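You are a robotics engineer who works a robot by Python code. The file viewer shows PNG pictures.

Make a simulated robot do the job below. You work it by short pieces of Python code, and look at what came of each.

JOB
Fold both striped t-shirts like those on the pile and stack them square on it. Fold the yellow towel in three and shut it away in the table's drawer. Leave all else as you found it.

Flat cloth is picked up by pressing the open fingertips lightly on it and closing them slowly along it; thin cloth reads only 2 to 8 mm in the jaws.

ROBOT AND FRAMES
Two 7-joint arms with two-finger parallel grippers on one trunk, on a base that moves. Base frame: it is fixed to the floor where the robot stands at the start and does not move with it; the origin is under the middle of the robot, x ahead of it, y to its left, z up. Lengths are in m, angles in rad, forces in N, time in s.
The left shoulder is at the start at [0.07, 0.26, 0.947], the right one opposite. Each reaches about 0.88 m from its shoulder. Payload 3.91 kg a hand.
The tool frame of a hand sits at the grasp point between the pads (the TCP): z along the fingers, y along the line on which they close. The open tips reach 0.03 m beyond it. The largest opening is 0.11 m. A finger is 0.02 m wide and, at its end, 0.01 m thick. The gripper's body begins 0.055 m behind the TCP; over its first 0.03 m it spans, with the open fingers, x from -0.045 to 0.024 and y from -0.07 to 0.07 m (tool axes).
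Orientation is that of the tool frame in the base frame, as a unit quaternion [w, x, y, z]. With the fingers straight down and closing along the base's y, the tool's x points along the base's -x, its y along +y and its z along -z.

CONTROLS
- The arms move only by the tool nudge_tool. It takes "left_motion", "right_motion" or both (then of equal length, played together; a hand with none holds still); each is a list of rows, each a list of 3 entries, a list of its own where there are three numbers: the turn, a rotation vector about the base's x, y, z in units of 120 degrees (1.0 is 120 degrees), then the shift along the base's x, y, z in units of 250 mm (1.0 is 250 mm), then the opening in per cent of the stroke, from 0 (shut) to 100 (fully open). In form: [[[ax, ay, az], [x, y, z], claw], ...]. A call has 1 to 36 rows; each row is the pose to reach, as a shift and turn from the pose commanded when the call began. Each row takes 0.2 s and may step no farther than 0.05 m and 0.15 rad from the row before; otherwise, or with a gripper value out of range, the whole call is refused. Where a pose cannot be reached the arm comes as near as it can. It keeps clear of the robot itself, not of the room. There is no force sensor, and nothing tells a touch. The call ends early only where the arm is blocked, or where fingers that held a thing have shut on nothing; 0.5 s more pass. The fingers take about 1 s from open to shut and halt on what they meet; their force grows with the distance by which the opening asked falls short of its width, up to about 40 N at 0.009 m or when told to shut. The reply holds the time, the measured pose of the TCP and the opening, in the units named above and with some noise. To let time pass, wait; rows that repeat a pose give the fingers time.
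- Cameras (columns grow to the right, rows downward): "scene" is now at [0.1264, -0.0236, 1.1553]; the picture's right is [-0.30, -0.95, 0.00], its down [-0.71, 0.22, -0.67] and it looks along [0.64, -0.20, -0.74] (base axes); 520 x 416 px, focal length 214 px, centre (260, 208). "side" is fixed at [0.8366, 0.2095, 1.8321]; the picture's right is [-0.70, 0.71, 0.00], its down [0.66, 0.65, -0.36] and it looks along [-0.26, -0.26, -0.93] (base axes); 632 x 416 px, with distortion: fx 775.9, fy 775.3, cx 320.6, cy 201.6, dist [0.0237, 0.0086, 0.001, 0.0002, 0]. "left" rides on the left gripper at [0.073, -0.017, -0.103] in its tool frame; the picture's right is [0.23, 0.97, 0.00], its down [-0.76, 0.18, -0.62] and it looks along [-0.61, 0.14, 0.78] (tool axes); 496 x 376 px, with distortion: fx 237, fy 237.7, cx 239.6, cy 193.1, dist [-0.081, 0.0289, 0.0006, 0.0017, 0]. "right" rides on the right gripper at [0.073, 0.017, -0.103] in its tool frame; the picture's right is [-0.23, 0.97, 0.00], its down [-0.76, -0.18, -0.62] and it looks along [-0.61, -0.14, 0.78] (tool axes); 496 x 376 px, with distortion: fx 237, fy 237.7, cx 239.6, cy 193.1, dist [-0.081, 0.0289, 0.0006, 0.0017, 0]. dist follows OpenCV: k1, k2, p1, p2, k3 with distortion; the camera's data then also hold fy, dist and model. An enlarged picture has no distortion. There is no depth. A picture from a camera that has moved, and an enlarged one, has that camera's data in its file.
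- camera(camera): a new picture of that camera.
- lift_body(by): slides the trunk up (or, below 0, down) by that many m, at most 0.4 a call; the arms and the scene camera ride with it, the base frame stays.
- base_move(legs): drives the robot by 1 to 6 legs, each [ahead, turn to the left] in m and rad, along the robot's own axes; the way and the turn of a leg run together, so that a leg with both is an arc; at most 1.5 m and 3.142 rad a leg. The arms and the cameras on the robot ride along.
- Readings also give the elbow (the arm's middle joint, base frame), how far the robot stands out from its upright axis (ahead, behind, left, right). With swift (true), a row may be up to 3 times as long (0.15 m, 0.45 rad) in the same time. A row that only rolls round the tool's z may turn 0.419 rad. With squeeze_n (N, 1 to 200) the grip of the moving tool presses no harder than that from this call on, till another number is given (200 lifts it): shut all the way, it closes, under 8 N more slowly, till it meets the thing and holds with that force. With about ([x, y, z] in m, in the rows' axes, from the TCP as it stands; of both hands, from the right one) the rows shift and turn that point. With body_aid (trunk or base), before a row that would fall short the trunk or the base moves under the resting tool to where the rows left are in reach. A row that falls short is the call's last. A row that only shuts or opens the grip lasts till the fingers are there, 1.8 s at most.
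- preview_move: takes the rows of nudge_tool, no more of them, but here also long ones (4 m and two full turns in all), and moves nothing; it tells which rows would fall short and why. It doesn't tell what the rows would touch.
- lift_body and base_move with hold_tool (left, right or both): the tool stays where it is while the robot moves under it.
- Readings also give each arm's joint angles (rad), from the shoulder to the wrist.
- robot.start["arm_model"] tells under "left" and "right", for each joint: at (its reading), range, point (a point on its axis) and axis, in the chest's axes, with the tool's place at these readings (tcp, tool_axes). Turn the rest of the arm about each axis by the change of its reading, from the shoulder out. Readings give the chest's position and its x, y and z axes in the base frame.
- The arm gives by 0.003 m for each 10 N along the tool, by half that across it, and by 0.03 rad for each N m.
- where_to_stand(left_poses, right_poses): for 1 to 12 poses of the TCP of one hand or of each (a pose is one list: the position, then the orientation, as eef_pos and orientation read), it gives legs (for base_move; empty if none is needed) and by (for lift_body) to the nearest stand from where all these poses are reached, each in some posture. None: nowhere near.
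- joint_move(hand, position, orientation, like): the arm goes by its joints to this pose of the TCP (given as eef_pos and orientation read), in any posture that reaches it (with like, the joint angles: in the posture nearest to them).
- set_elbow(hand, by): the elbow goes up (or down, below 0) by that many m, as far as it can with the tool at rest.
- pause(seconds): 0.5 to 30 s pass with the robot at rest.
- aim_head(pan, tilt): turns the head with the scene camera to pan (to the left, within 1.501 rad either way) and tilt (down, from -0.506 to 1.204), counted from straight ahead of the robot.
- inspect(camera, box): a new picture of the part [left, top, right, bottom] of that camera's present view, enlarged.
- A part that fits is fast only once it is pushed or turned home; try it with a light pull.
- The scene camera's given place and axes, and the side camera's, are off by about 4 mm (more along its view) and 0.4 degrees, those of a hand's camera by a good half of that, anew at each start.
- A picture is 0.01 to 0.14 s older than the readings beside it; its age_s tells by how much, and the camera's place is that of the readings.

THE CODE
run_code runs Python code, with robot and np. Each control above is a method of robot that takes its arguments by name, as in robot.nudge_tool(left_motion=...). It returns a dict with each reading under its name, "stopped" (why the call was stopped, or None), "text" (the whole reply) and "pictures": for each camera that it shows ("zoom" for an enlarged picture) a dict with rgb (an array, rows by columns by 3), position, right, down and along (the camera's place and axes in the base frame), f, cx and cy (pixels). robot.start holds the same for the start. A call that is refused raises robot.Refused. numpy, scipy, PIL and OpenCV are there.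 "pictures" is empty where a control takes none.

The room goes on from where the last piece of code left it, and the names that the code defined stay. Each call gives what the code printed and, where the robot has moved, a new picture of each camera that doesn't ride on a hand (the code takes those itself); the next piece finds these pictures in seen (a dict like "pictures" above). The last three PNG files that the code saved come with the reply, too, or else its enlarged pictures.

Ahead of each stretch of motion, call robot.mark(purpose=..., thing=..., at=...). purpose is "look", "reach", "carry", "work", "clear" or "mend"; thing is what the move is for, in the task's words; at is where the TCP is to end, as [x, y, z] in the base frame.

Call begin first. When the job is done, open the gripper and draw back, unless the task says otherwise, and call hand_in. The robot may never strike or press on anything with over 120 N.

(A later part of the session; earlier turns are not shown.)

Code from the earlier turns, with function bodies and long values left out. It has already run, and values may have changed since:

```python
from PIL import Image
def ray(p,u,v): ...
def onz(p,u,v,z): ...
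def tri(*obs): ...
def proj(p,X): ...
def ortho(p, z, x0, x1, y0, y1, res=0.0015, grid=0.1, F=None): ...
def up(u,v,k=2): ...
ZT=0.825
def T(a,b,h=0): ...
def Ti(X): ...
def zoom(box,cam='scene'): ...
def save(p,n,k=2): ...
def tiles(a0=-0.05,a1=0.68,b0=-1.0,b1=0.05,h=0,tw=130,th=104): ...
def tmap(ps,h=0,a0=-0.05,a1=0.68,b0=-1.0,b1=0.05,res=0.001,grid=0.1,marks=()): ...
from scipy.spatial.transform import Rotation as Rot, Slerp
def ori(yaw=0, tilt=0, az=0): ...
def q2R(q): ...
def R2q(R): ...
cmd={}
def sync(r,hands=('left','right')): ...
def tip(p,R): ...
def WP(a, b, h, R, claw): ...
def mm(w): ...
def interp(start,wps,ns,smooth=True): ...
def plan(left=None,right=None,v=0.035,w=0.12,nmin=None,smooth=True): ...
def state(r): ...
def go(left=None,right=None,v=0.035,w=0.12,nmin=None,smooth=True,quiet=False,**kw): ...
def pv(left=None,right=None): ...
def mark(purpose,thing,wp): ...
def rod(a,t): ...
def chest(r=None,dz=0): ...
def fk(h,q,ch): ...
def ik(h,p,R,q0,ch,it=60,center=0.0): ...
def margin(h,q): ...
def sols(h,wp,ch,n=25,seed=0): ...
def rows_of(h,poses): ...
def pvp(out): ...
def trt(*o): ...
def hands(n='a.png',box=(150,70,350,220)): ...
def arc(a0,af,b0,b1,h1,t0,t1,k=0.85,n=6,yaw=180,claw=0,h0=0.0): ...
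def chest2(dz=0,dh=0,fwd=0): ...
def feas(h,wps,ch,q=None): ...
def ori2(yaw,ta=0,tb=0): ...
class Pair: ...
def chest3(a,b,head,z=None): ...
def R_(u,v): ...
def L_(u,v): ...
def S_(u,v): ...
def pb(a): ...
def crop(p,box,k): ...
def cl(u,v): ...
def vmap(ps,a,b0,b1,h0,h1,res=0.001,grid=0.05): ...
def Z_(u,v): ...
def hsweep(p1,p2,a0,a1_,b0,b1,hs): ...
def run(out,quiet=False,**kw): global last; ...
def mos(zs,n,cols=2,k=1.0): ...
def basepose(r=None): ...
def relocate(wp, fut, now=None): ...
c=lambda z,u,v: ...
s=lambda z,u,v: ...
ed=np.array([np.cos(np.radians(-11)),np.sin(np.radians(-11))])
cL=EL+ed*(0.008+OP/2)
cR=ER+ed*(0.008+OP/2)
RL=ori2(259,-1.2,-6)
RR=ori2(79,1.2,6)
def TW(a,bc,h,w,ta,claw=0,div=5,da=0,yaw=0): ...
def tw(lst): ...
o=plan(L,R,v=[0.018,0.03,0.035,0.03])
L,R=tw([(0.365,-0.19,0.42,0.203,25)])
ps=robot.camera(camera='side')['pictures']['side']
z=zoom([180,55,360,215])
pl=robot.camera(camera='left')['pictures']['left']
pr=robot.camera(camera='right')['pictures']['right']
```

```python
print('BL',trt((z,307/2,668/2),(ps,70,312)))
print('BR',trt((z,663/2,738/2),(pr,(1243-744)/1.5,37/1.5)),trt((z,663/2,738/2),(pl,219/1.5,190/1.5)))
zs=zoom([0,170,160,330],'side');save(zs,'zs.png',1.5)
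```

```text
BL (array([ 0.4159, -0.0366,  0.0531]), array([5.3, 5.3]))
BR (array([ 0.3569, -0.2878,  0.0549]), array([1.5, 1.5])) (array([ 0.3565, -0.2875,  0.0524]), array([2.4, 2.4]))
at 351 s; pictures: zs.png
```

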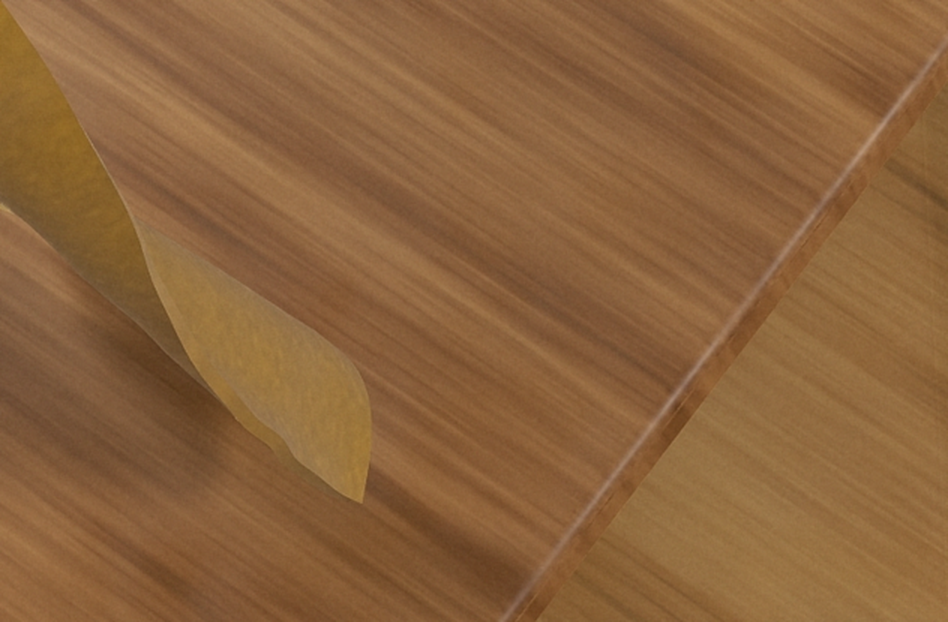

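```python
BC=-0.195;WW=0.204
L,R=tw([(0.375,BC,0.378,WW,25),(0.342,BC,0.335,WW,25),(0.265,BC,0.265,WW,20),(0.16,BC,0.18,WW,12),(0.068,BC,0.12,WW,3)])
o=plan(L,R,v=[0.022,0.02,0.026,0.028,0.026]);print(len(o['left']))
if pvp(o):
    mark('work','yellow towel',L[-1]);run(o)
    pc=robot.camera(camera='scene')['pictures']['scene'];ps=robot.camera(camera='side')['pictures']['side']
    z=zoom([195,170,335,290]);save(z,'z.png',1.7)
    A=tmap([ps],-0.002,0.0,0.45,-0.38,0.02,0.0006,0.05);B=tmap([pc,z],-0.002,0.0,0.45,-0.38,0.02,0.0006,0.05)
    Image.fromarray(np.hstack([np.array(A),np.array(B)])).save('m.png')
    pl=robot.camera(camera='left')['pictures']['left'];pr=robot.camera(camera='right')['pictures']['right']
    Image.fromarray(np.hstack([pl['rgb'],pr['rgb']])).resize((1488,564),Image.LANCZOS).save('h.png')
```

```text
19
l tip [ 0.0674 -0.0937  0.1202] err [-0.6 -0.7  0.2] ang 0.004 grip 0.0071 q [ 1.88  0.24 -1.91  2.26 -1.12 -0.01  1.93]
r tip [ 0.0673 -0.2971  0.1197] err [-0.7  0.  -0.2] ang 0.005 grip 0.0037 q [ 1.93  0.3  -1.98  2.38 -1.07 -0.06  2.08]
t 355.2 chest z 1.223 stopped None
at 355 s; pictures: scene, side, z.png, m.png, h.png
```

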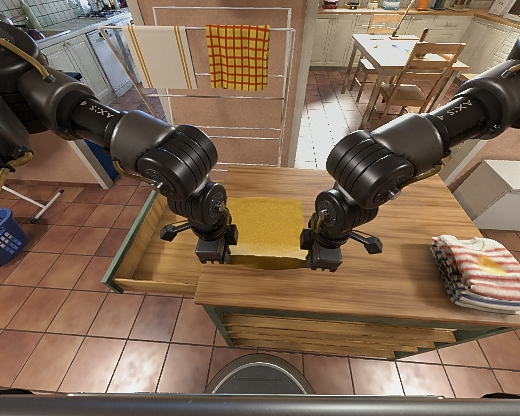

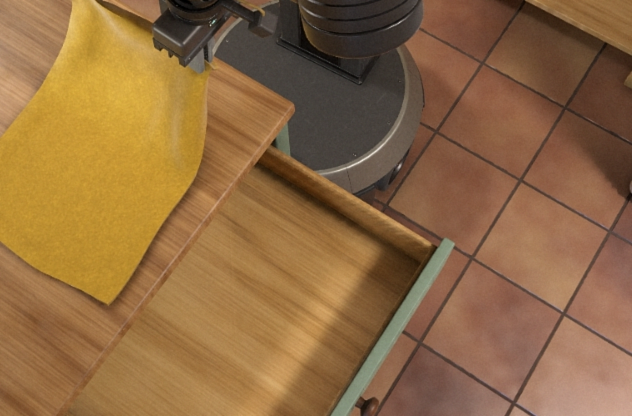

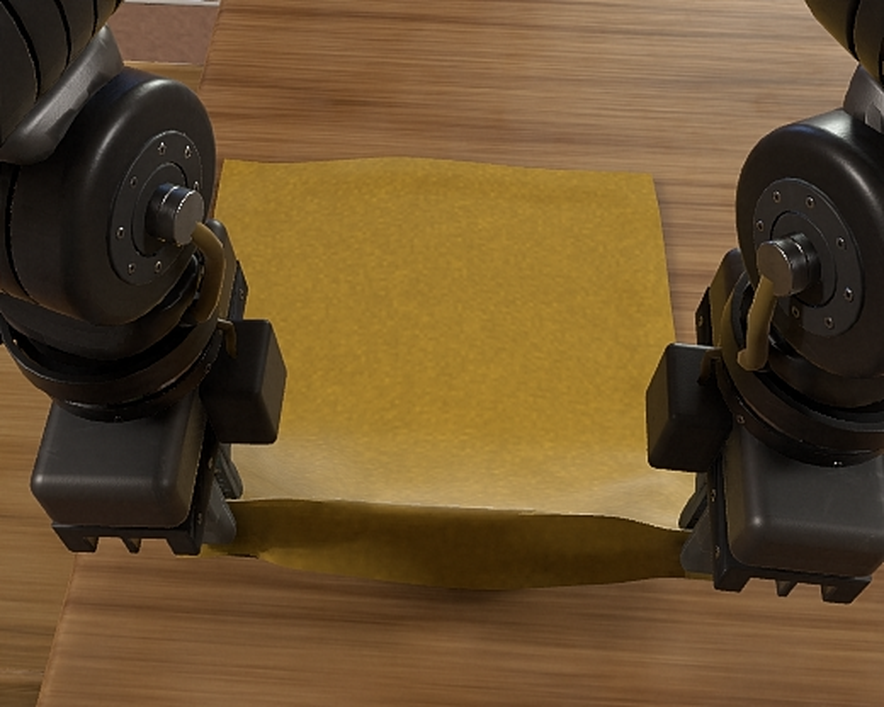

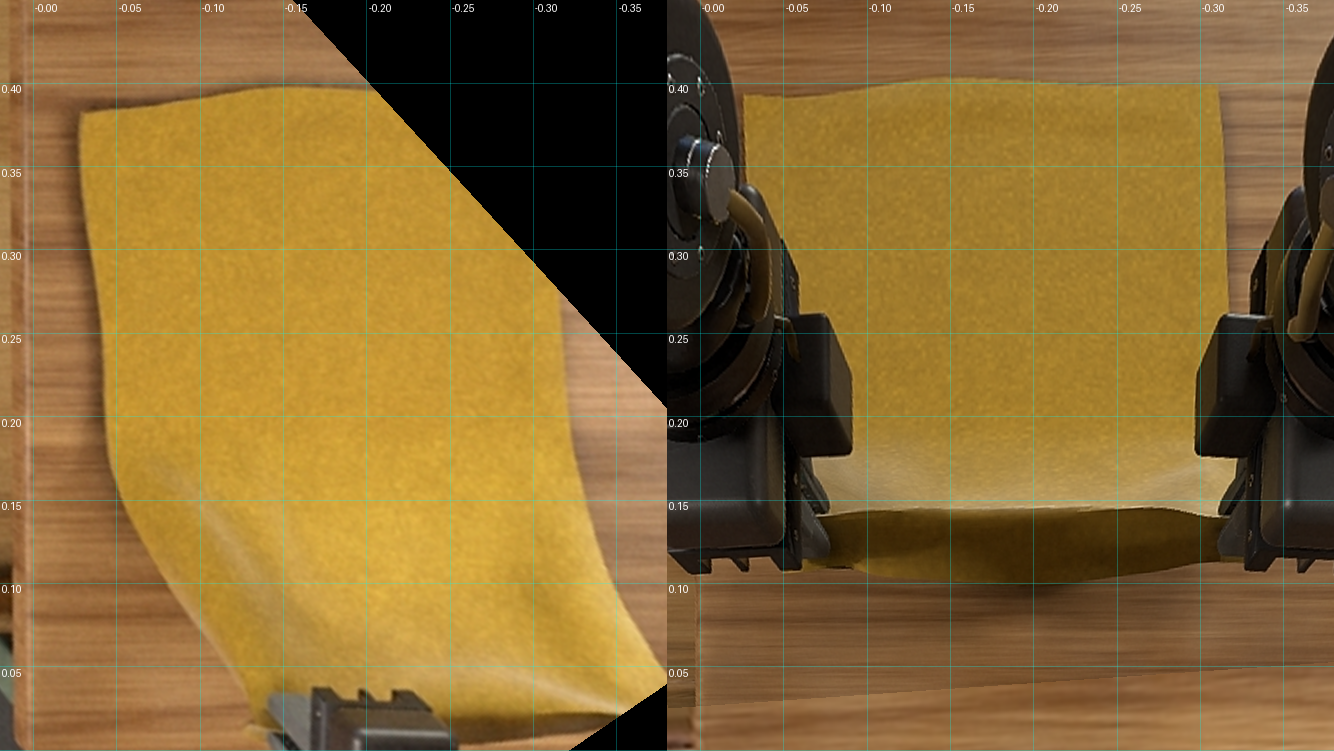

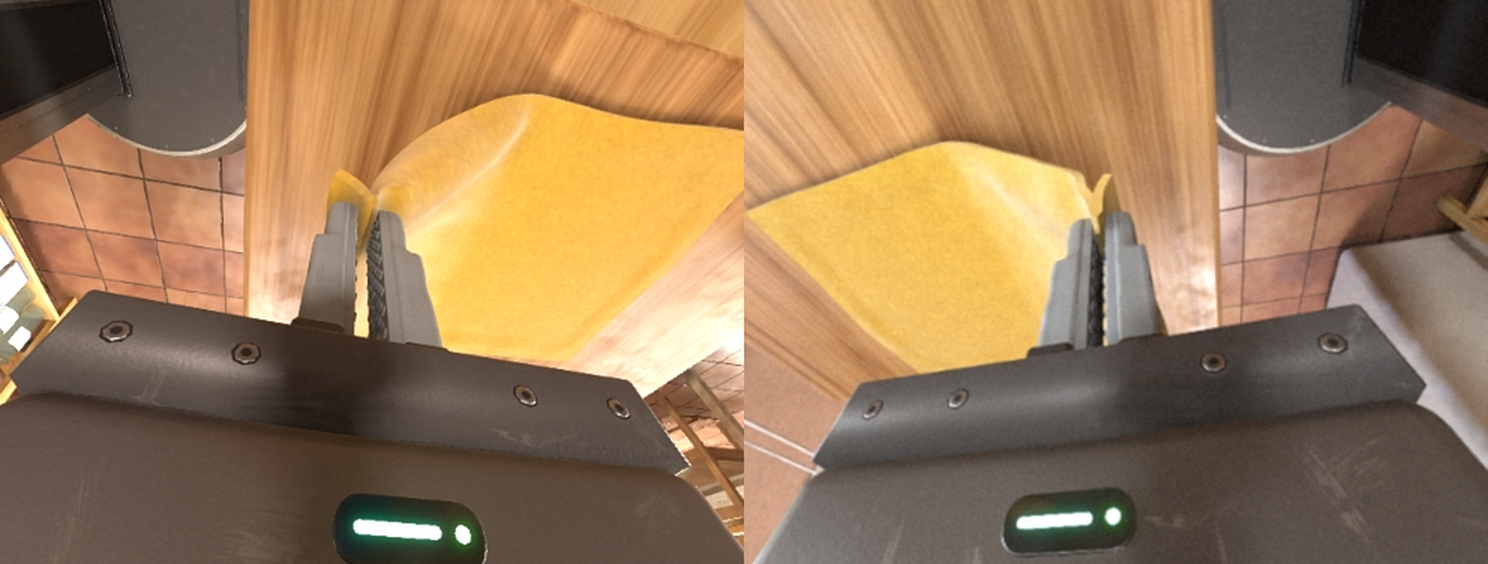

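```python
ch=chest3(*basepose())
for ta in (0,3,6):
    l,r_=TW(0.362,-0.17,0,0.245,ta,30,4,-0.012,2.5)
    print(ta,feas('left',[l],ch),feas('right',[r_],ch))
L,R=tw([(0.08,-0.195,0.104,WW,-3,0,5,-0.002),(0.122,-0.195,0.08,WW,-15,0,5,-0.005,1),(0.164,-0.194,0.046,WW,-28,0,5,-0.008,2),(0.187,-0.193,0.016,WW,-35,0,5,-0.009,2.5)])
o=plan(L,R,v=[0.014,0.018,0.018,0.012]);print(len(o['left']))
if pvp(o):
    mark('work','yellow towel',L[-1]);run(o)
    pc=robot.camera(camera='scene')['pictures']['scene'];ps=robot.camera(camera='side')['pictures']['side']
    z=zoom([195,170,335,290]);save(z,'z.png',1.7)
    A=tmap([ps],0.002,0.0,0.45,-0.38,0.02,0.0006,0.05);B=tmap([pc,z],0.002,0.0,0.45,-0.38,0.02,0.0006,0.05)
    Image.fromarray(np.hstack([np.array(A),np.array(B)])).save('m.png')
    pl=robot.camera(camera='left')['pictures']['left'];pr=robot.camera(camera='right')['pictures']['right']
    Image.fromarray(np.hstack([pl['rgb'],pr['rgb']])).resize((1488,564),Image.LANCZOS).save('h.png')
```

```text
0 j3:0.17(q7 0.9) j5:0.37(q7 0.8)
3 j2:0.34(q7 0.8) j5:0.34(q7 0.8)
6 j5:0.35(q7 0.8) j5:0.35(q7 0.8)
14
l tip [ 0.1825 -0.0915  0.0163] err [-0.  -0.5  0.3] ang 0.004 grip 0.0068 q [ 1.58 -0.2  -2.53  0.82 -1.12  1.18  0.96]
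r tip [ 0.1915 -0.2954  0.0161] err [-0.2 -0.4  0.2] ang 0.005 grip 0.0037 q [ 1.61  0.03 -2.37  1.04 -1.09  1.    1.02]
t 358.7 chest z 1.223 stopped None
at 359 s; pictures: scene, side, z.png, m.png, h.png
```

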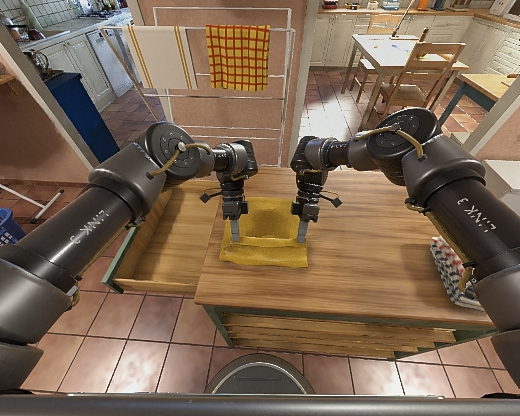

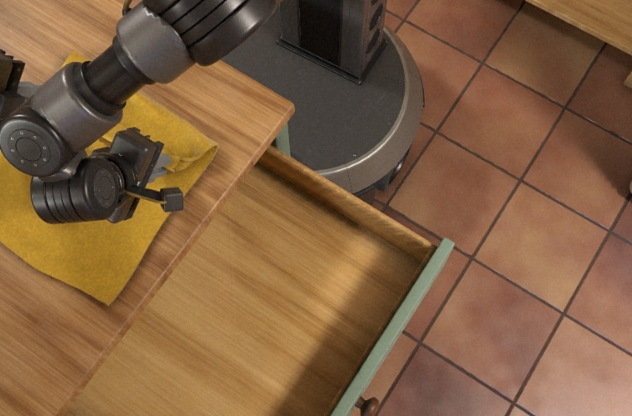

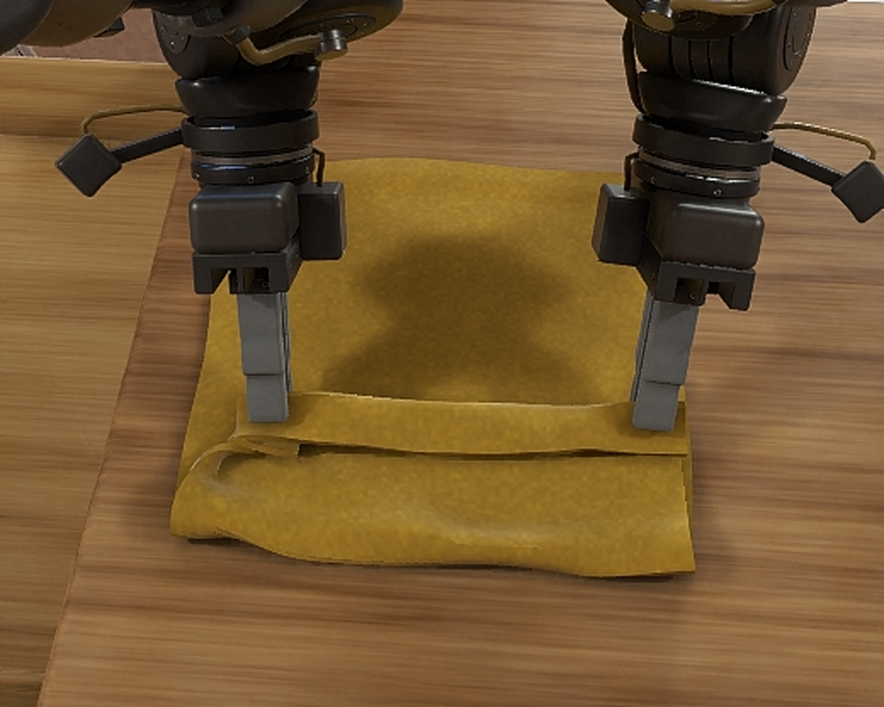

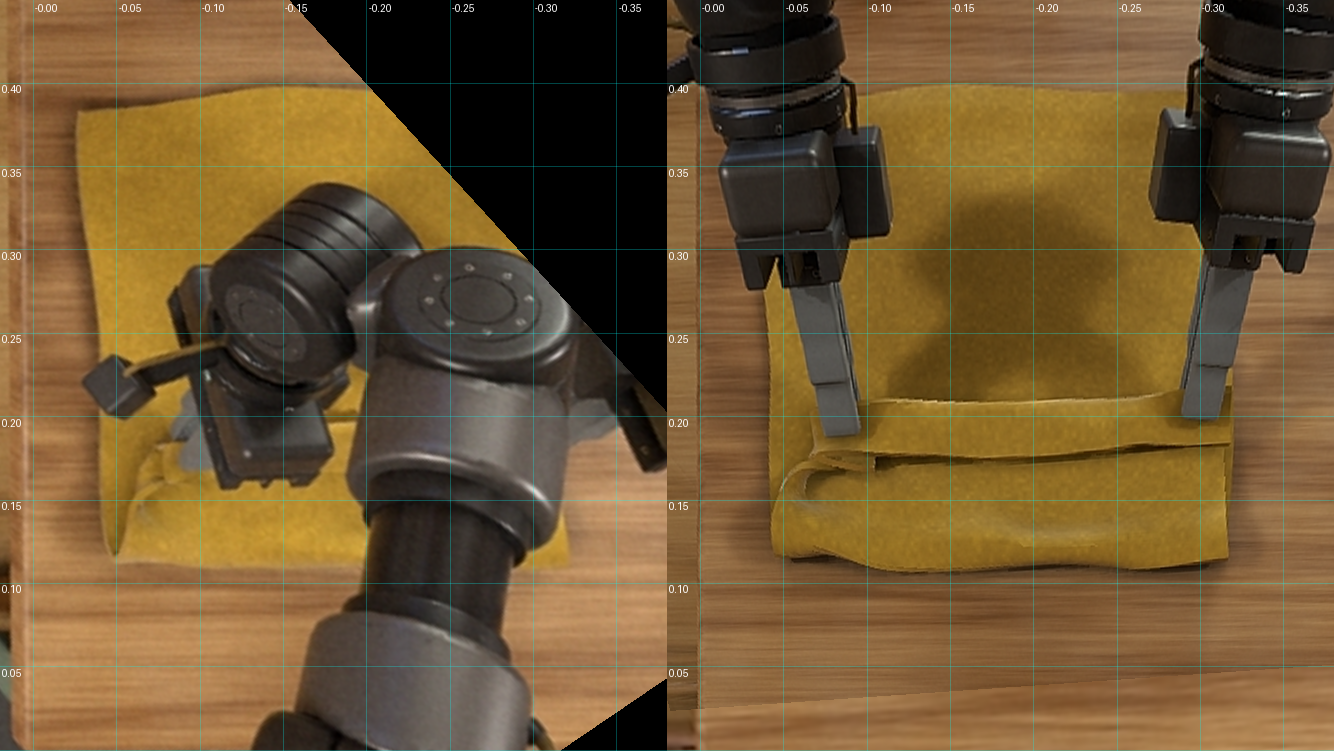

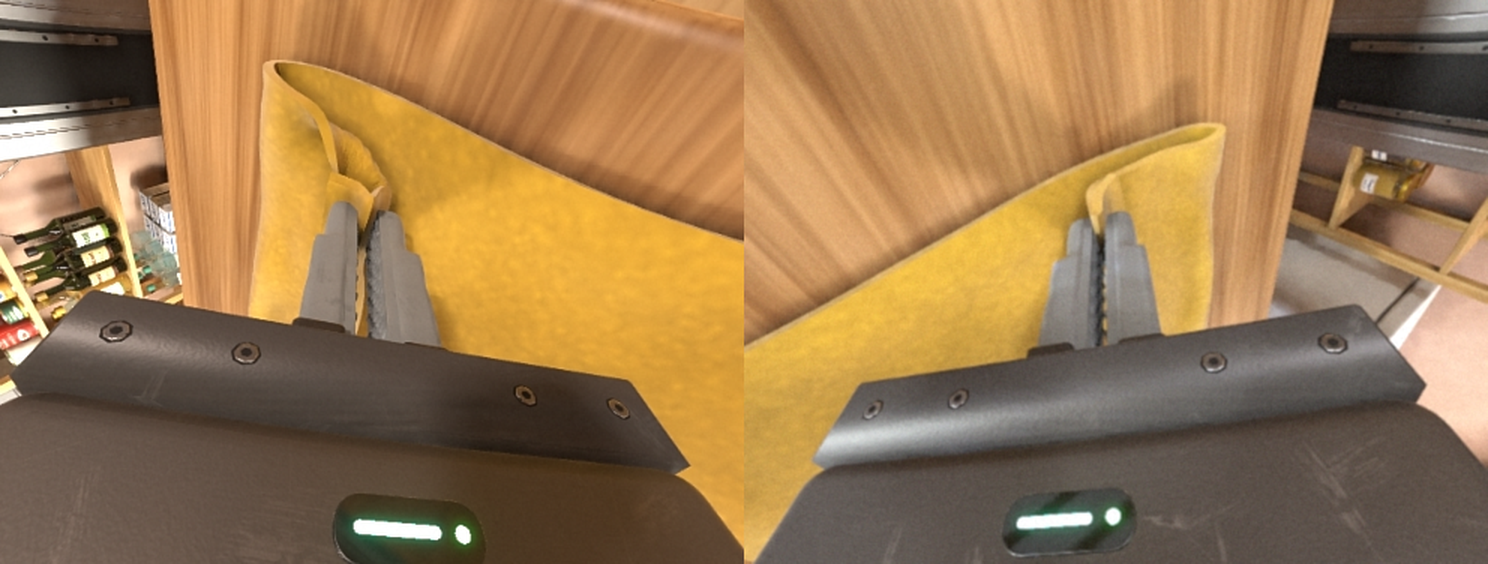

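```python
L,R=tw([(0.187,-0.193,0.018,WW,-35,mm(24),5,-0.009,2.5),(0.222,-0.19,0.04,WW,-24,mm(32),5,-0.009,2.5),(0.255,-0.186,0.06,0.212,-12,mm(38),5,-0.009,2.5)])
o=plan(L,R,v=[0.01,0.012,0.02],nmin=[3,3,2]);print(len(o['left']))
def look_t(h=0.002,box=(195,170,335,290)):
    global pc,ps,z,pl,pr
    pc=robot.camera(camera='scene')['pictures']['scene'];ps=robot.camera(camera='side')['pictures']['side']
    z=zoom(box);save(z,'z.png',1.7)
    A=tmap([ps],h,0.0,0.45,-0.38,0.02,0.0006,0.05);B=tmap([pc,z],h,0.0,0.45,-0.38,0.02,0.0006,0.05)
    Image.fromarray(np.hstack([np.array(A),np.array(B)])).save('m.png')
    pl=robot.camera(camera='left')['pictures']['left'];pr=robot.camera(camera='right')['pictures']['right']
    Image.fromarray(np.hstack([pl['rgb'],pr['rgb']])).resize((1488,564),Image.LANCZOS).save('h.png')
if pvp(o):
    mark('clear','yellow towel',L[-1]);run(o);look_t()
```

```text
9
l tip [ 0.2508 -0.0808  0.0606] err [ 0.3 -0.8  0.6] ang 0.003 grip 0.0381 q [ 1.72  0.02 -2.17  1.12 -1.11  0.61  1.11]
r tip [ 0.2602 -0.292   0.0601] err [0.7 0.1 0.1] ang 0.002 grip 0.0381 q [ 1.74  0.16 -2.18  1.27 -1.04  0.56  1.17]
t 366.5 chest z 1.223 stopped None
at 367 s; pictures: scene, side, z.png, m.png, h.png
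```

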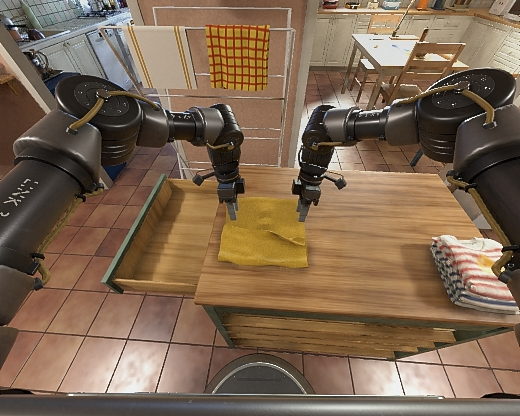

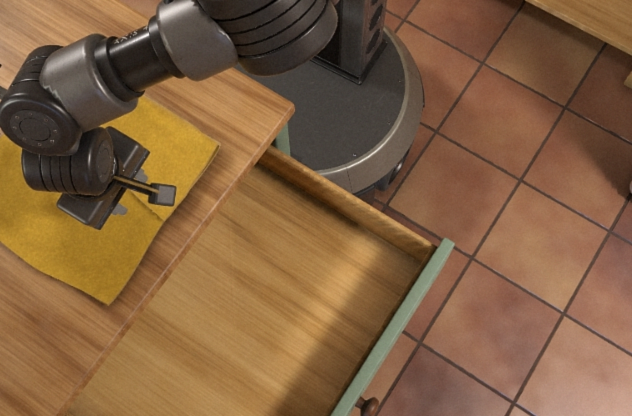

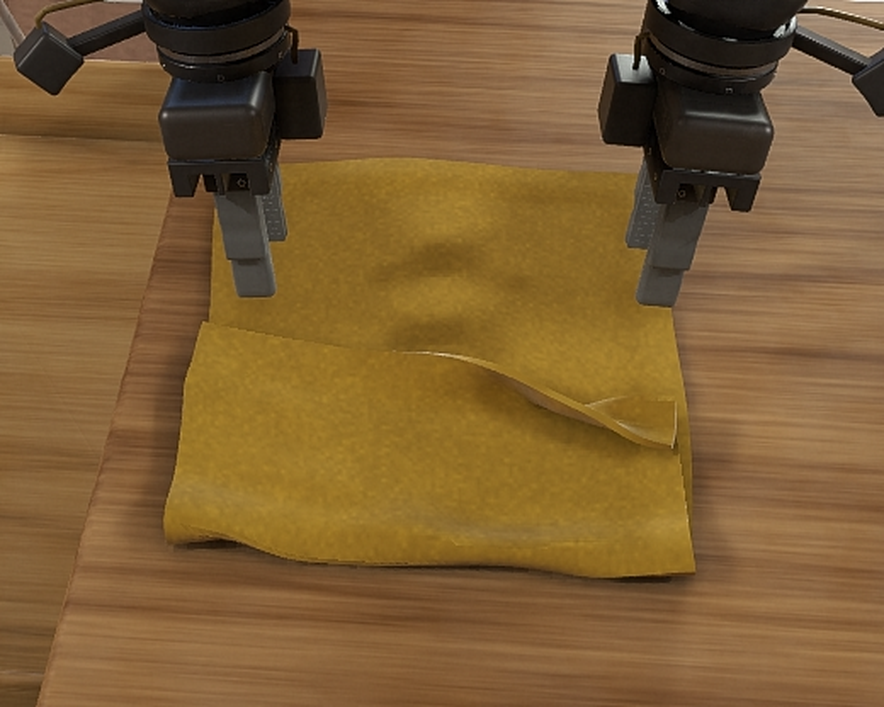

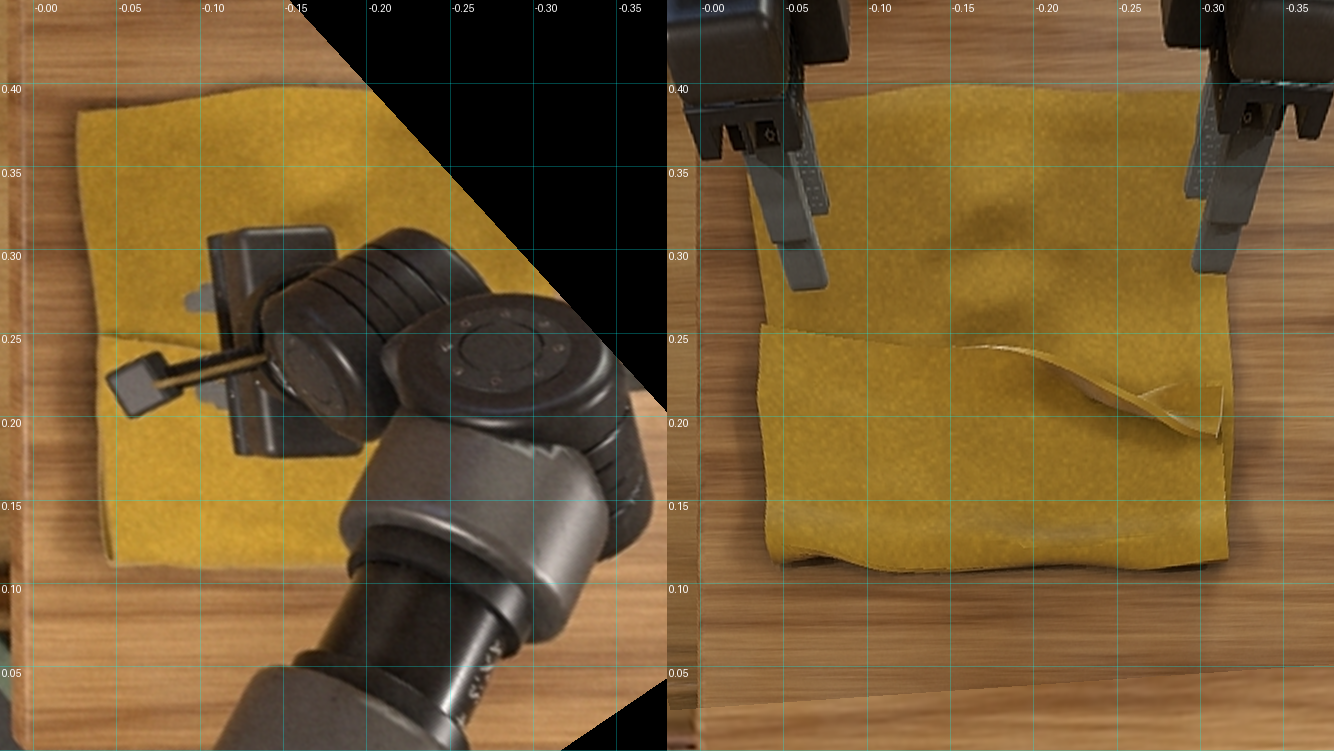

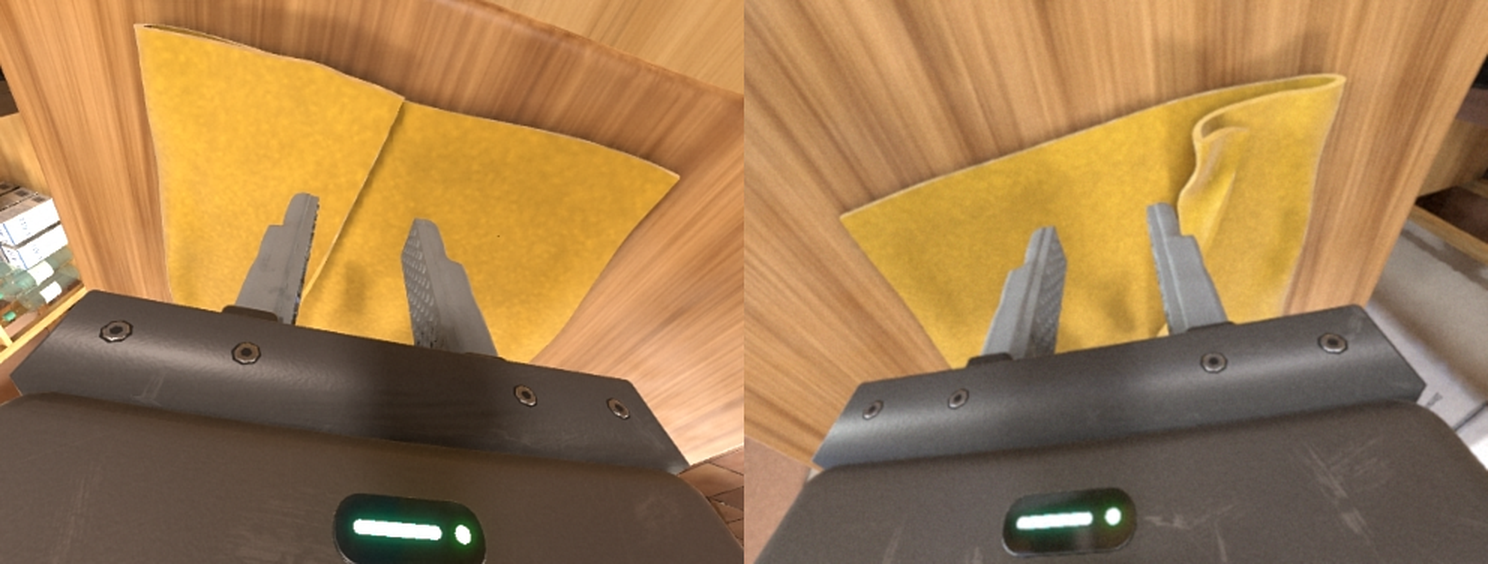

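```python
zr=zoom([240,30,420,200],'right');z2=zoom([255,215,320,270]);mos([zr,z2],'z.png',2,1.4)
print('far L',trt((pl,680/1.5,178/1.5),(ps,109,305)),Ti(onz(pl,680/1.5,178/1.5,ZT-0.002)))
print('far R',Ti(onz(pr,(841-744)/1.5,215/1.5,ZT-0.002)))
A=tmap([pl],-0.002,0.08,0.43,-0.2,0.0,0.0005,0.02);B=tmap([pr],-0.002,0.08,0.43,-0.35,-0.15,0.0005,0.02)
Image.fromarray(np.hstack([np.array(A),np.array(B)])).save('m.png')
```

```text
416 520
far L (array([ 0.3826, -0.0263,  0.0039]), array([1.2, 1.2])) [ 0.3871 -0.0284 -0.002 ]
far R [ 0.3879 -0.3084 -0.002 ]
at 367 s; pictures: z.png, m.png
```

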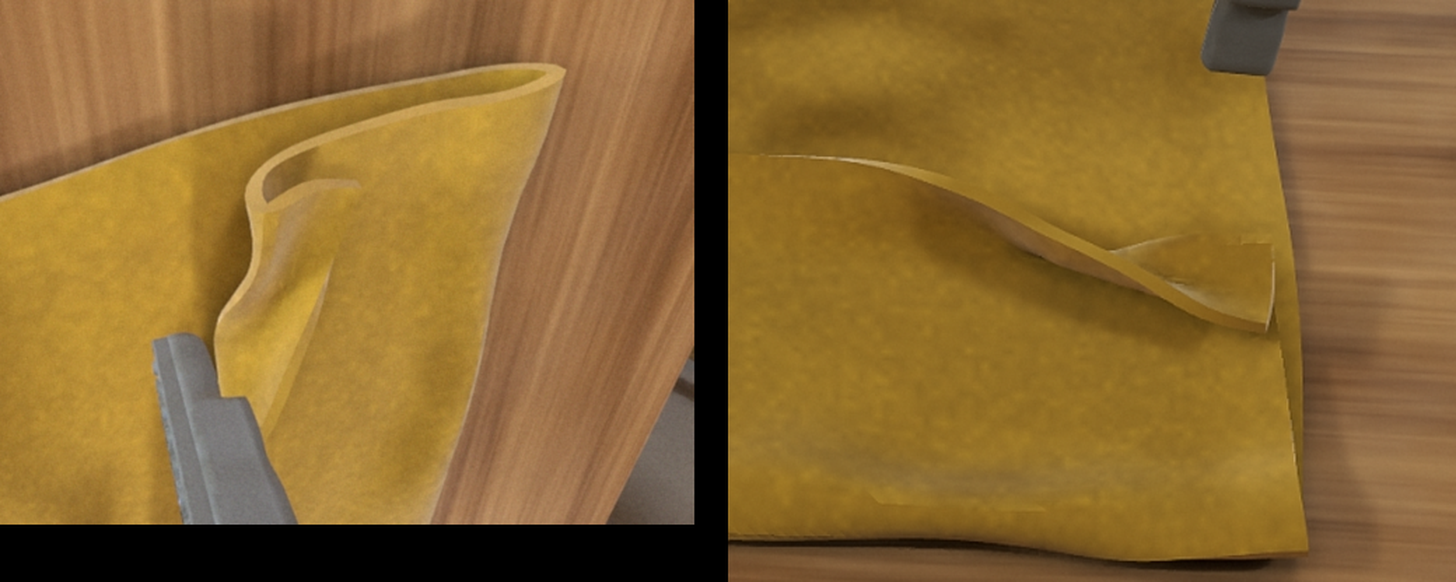

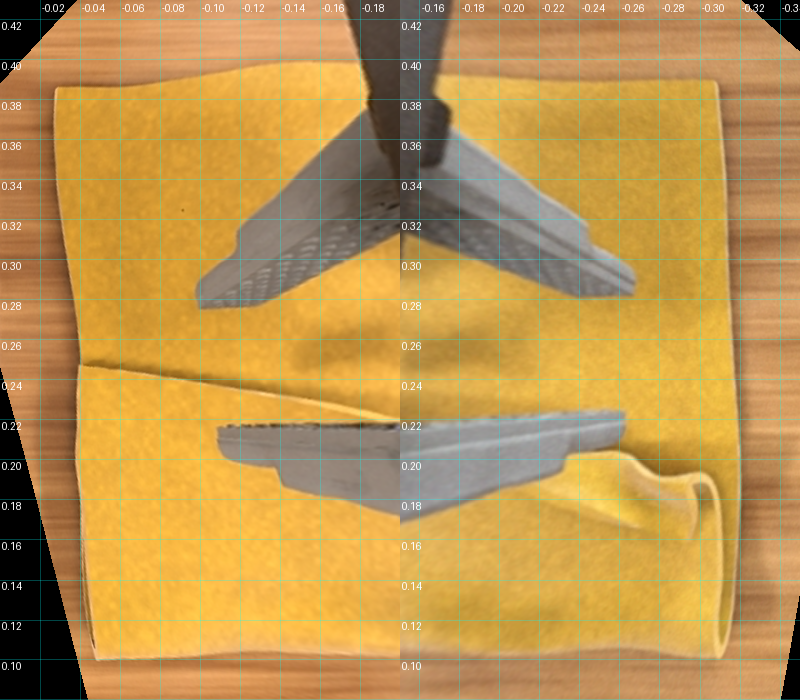

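```python
OP=0.037
fL=np.array([0.386-0.0065-OP/2,-0.047]);fR=np.array([0.389-0.0065-OP/2,-0.290])
RL=ori2(271,0.5,-4);RR=ori2(91,0.5,4);Rb=ori2(92,-14,4)
R=[WP(0.185,-0.281,0.052,Rb,mm(30)),WP(0.142,-0.278,0.032,Rb,mm(24)),WP(0.142,-0.278,0.0145,Rb,mm(24)),WP(0.235,-0.283,0.013,Rb,mm(24)),WP(0.30,-0.288,0.032,ori2(91,-5,4),mm(33)),WP(*fR,0.03,RR,mm(37))]
l0=Ti(tip(*cmd['left'][:2]));S=Slerp([0,1],Rot.concatenate([cmd['left'][1],RL]))
L=[WP(*(l0+(np.array([*fL,0.03])-l0)*f),S(f),mm(37)) for f in (0.15,0.3,0.4,0.7,0.9,1.0)]
o=plan(L,R,v=[0.03,0.02,0.01,0.014,0.028,0.028]);print(len(o['left']))
if pvp(o):
    mark('work','yellow towel',R[-1]);run(o);look_t()
```

```text
21
l tip [ 0.3609 -0.0476  0.03  ] err [-0.2 -0.5 -0. ] ang 0.004 grip 0.0381 q [ 1.6  -0.11 -2.37  0.62 -0.98  0.68  0.89]
r tip [ 0.3642 -0.2908  0.0308] err [ 0.2 -0.8  0.8] ang 0.003 grip 0.0360 q [ 1.64  0.02 -2.27  0.84 -0.98  0.53  1.01]
t 371.5 chest z 1.221 stopped None
at 372 s; pictures: scene, side, z.png, m.png, h.png
```

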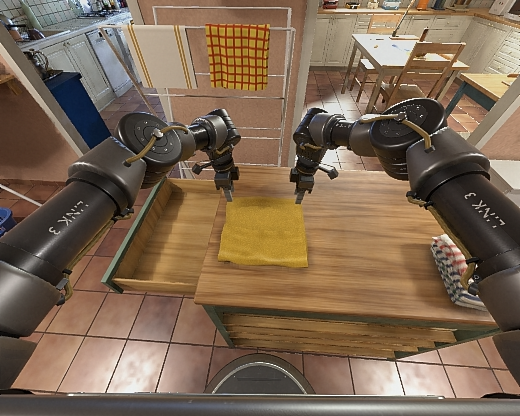

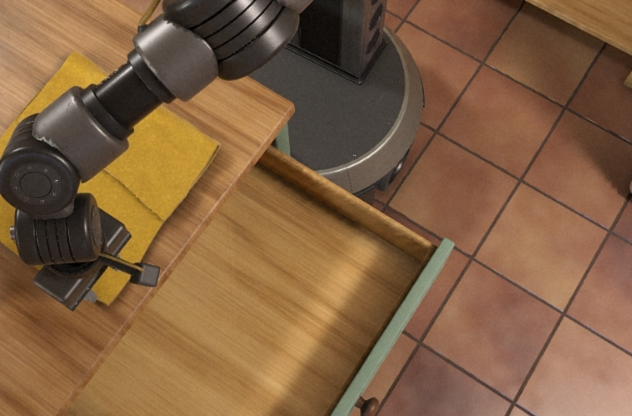

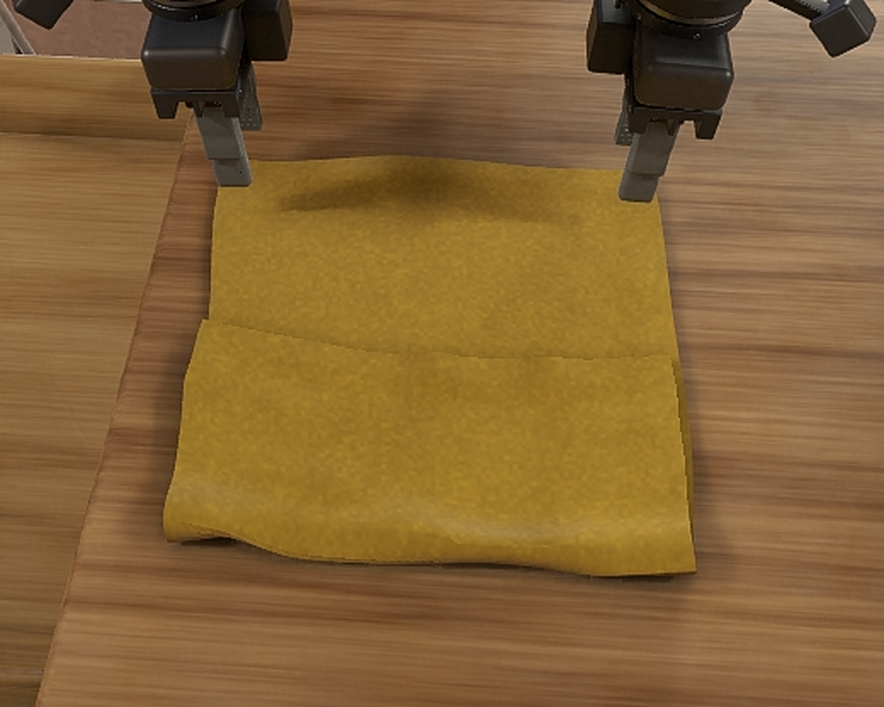

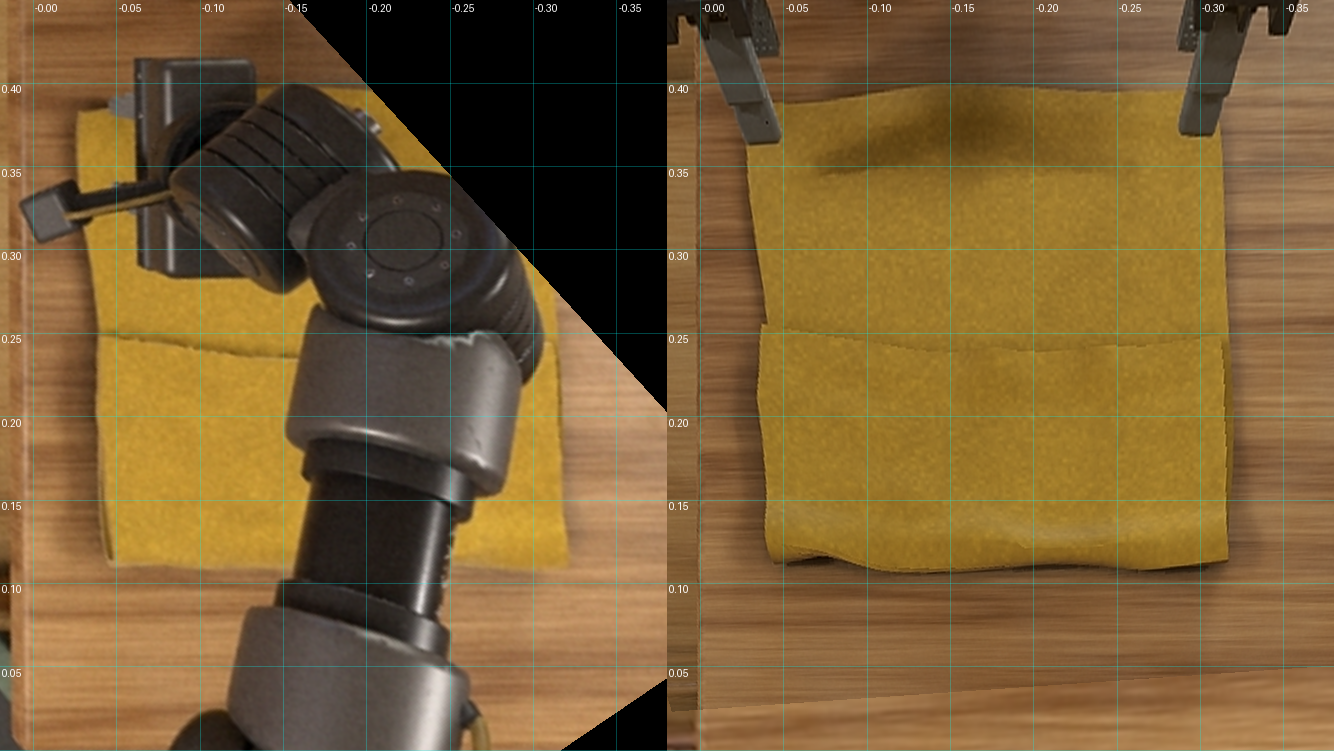

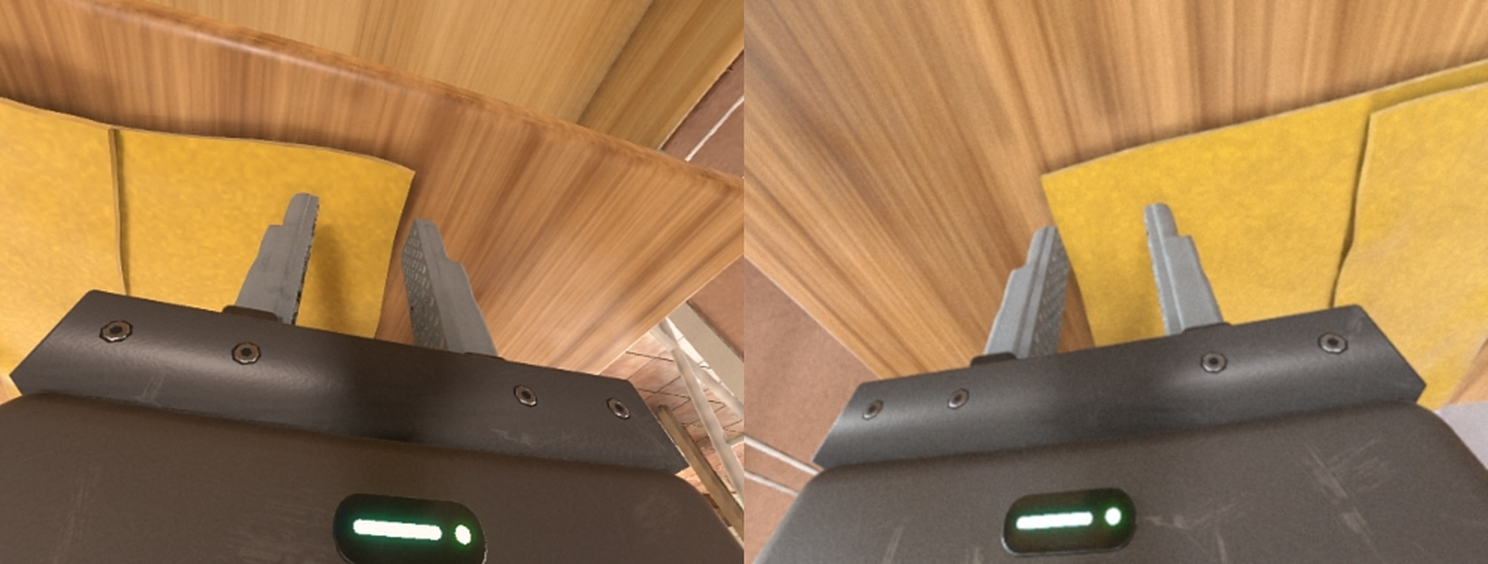

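```python
cl_=Ti(onz(pl,414/1.5,172/1.5,ZT-0.002));cr_=Ti(onz(pr,(1041-744)/1.5,176/1.5,ZT-0.002));print(cl_,cr_)
fL[0]=cl_[0]-0.0065-0.0185;fR[0]=cr_[0]-0.0065-0.018
L=[WP(*fL,-0.0035,RL,mm(37))];R=[WP(*fR,-0.0035,RR,mm(37))]
mark('reach','yellow towel',L[-1]);r=go(L,R,v=0.009)
eL=(Ti(np.array(r['left_eef_pos']))-Ti(cmd['left'][0]))[2];eR=(Ti(np.array(r['right_eef_pos']))-Ti(cmd['right'][0]))[2]
zz=hands('h0.png',(130,60,360,235))
if min(eL,eR)>0.0012:
    L=[WP(fL[0]-0.016,fL[1],-0.0032,RL,0)];R=[WP(fR[0]-0.016,fR[1],-0.0032,RR,0)]
    go(L,R,nmin=9,smooth=False);zz=hands('h.png',(130,60,360,235))
```

```text
[ 0.3831 -0.0295 -0.002 ] [ 0.3914 -0.3085 -0.002 ]
l tip [ 0.3572 -0.0471 -0.0008] err [-1.  -0.2  2.7] ang 0.006 grip 0.0350 q [ 1.53 -0.13 -2.4   0.56 -0.94  0.68  0.89]
r tip [ 0.3664 -0.2903 -0.001 ] err [-0.5 -0.3  2.5] ang 0.004 grip 0.0360 q [ 1.55 -0.01 -2.24  0.7  -1.02  0.51  0.92]
t 373.0 chest z 1.222 stopped None
l tip [ 0.3423 -0.0482 -0.0005] err [-0.  -1.1  2.7] ang 0.008 grip 0.0048 q [ 1.56 -0.04 -2.27  0.75 -0.97  0.52  0.92]
r tip [ 0.3509 -0.2896 -0.0007] err [0.  0.3 2.5] ang 0.004 grip 0.0041 q [ 1.56  0.05 -2.16  0.85 -1.03  0.4   0.97]
t 375.2 chest z 1.222 stopped None
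at 375 s; pictures: scene, side, h0.png, h.png
```

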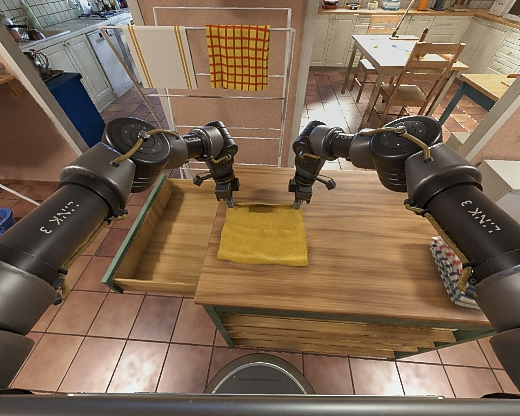

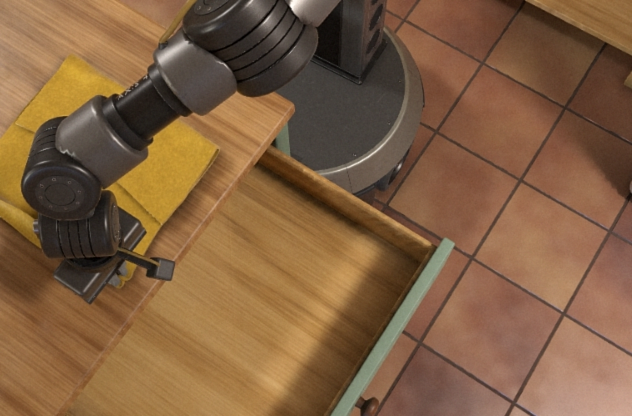

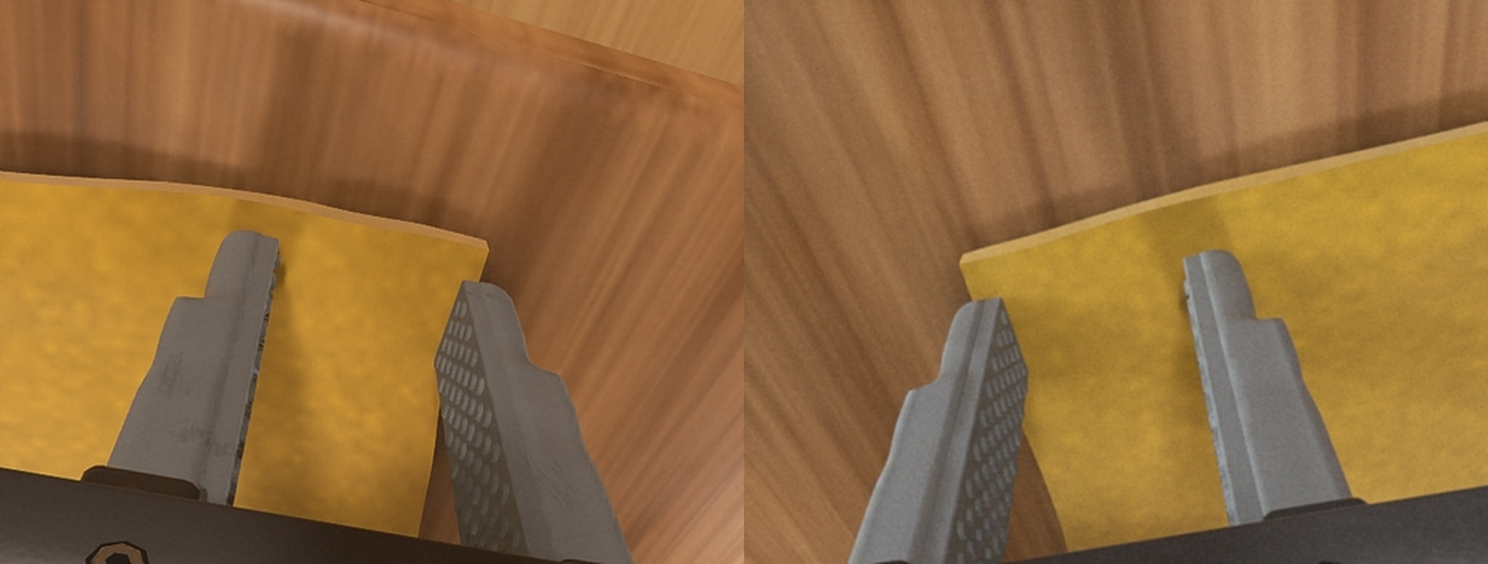

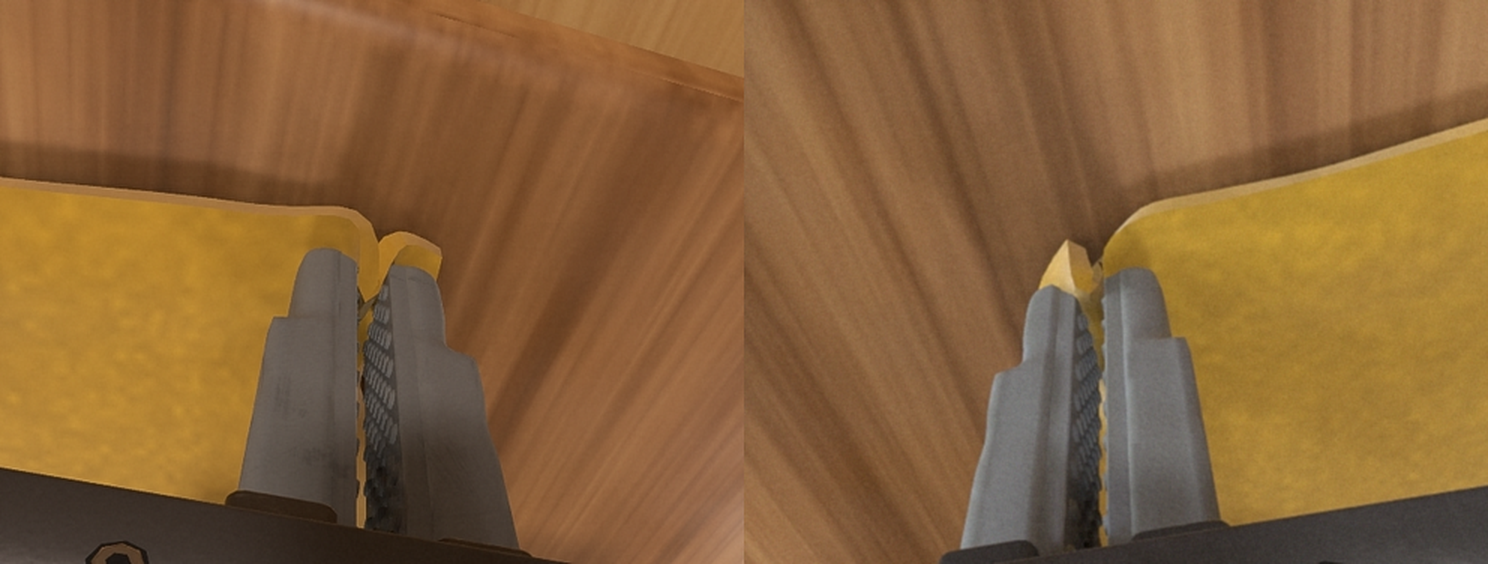

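```python
def foldarc(p0,p1,yaw,tb,n=6,k=0.082,h1=0.021,t1=35):
    out=[]
    for i in range(1,n+1):
        f=i/n;th=np.pi*f;c=(p0[0]+p1[0])/2;rr=(p0[0]-p1[0])/2*(1 if i==n else 0.95)
        out.append(WP(c+rr*np.cos(th),p0[1]+(p1[1]-p0[1])*f,k*np.sin(th)+h1*f**2,ori2(yaw,t1*f,tb),0))
    return out
L=foldarc((0.342,-0.047),(0.163,-0.058),270,-4);R=foldarc((0.351,-0.290),(0.154,-0.299),90,4)
o=plan(L,R,v=0.02);print(len(o['left']))
if pvp(o):
    mark('work','yellow towel',L[-1]);run(o);look_t(0.004)
```

```text
18
l tip [ 0.1627 -0.0583  0.0212] err [-0.2 -0.2  0.2] ang 0.005 grip 0.0041 q [ 1.62  0.19 -2.17  2.18 -1.18 -0.89  1.9 ]
r tip [ 0.1539 -0.2993  0.0212] err [-0.1 -0.4  0.2] ang 0.004 grip 0.0037 q [ 1.68  0.01 -2.33  2.27 -1.3  -0.88  2.4 ]
t 379.8 chest z 1.220 stopped None
at 380 s; pictures: scene, side, z.png, m.png, h.png
```

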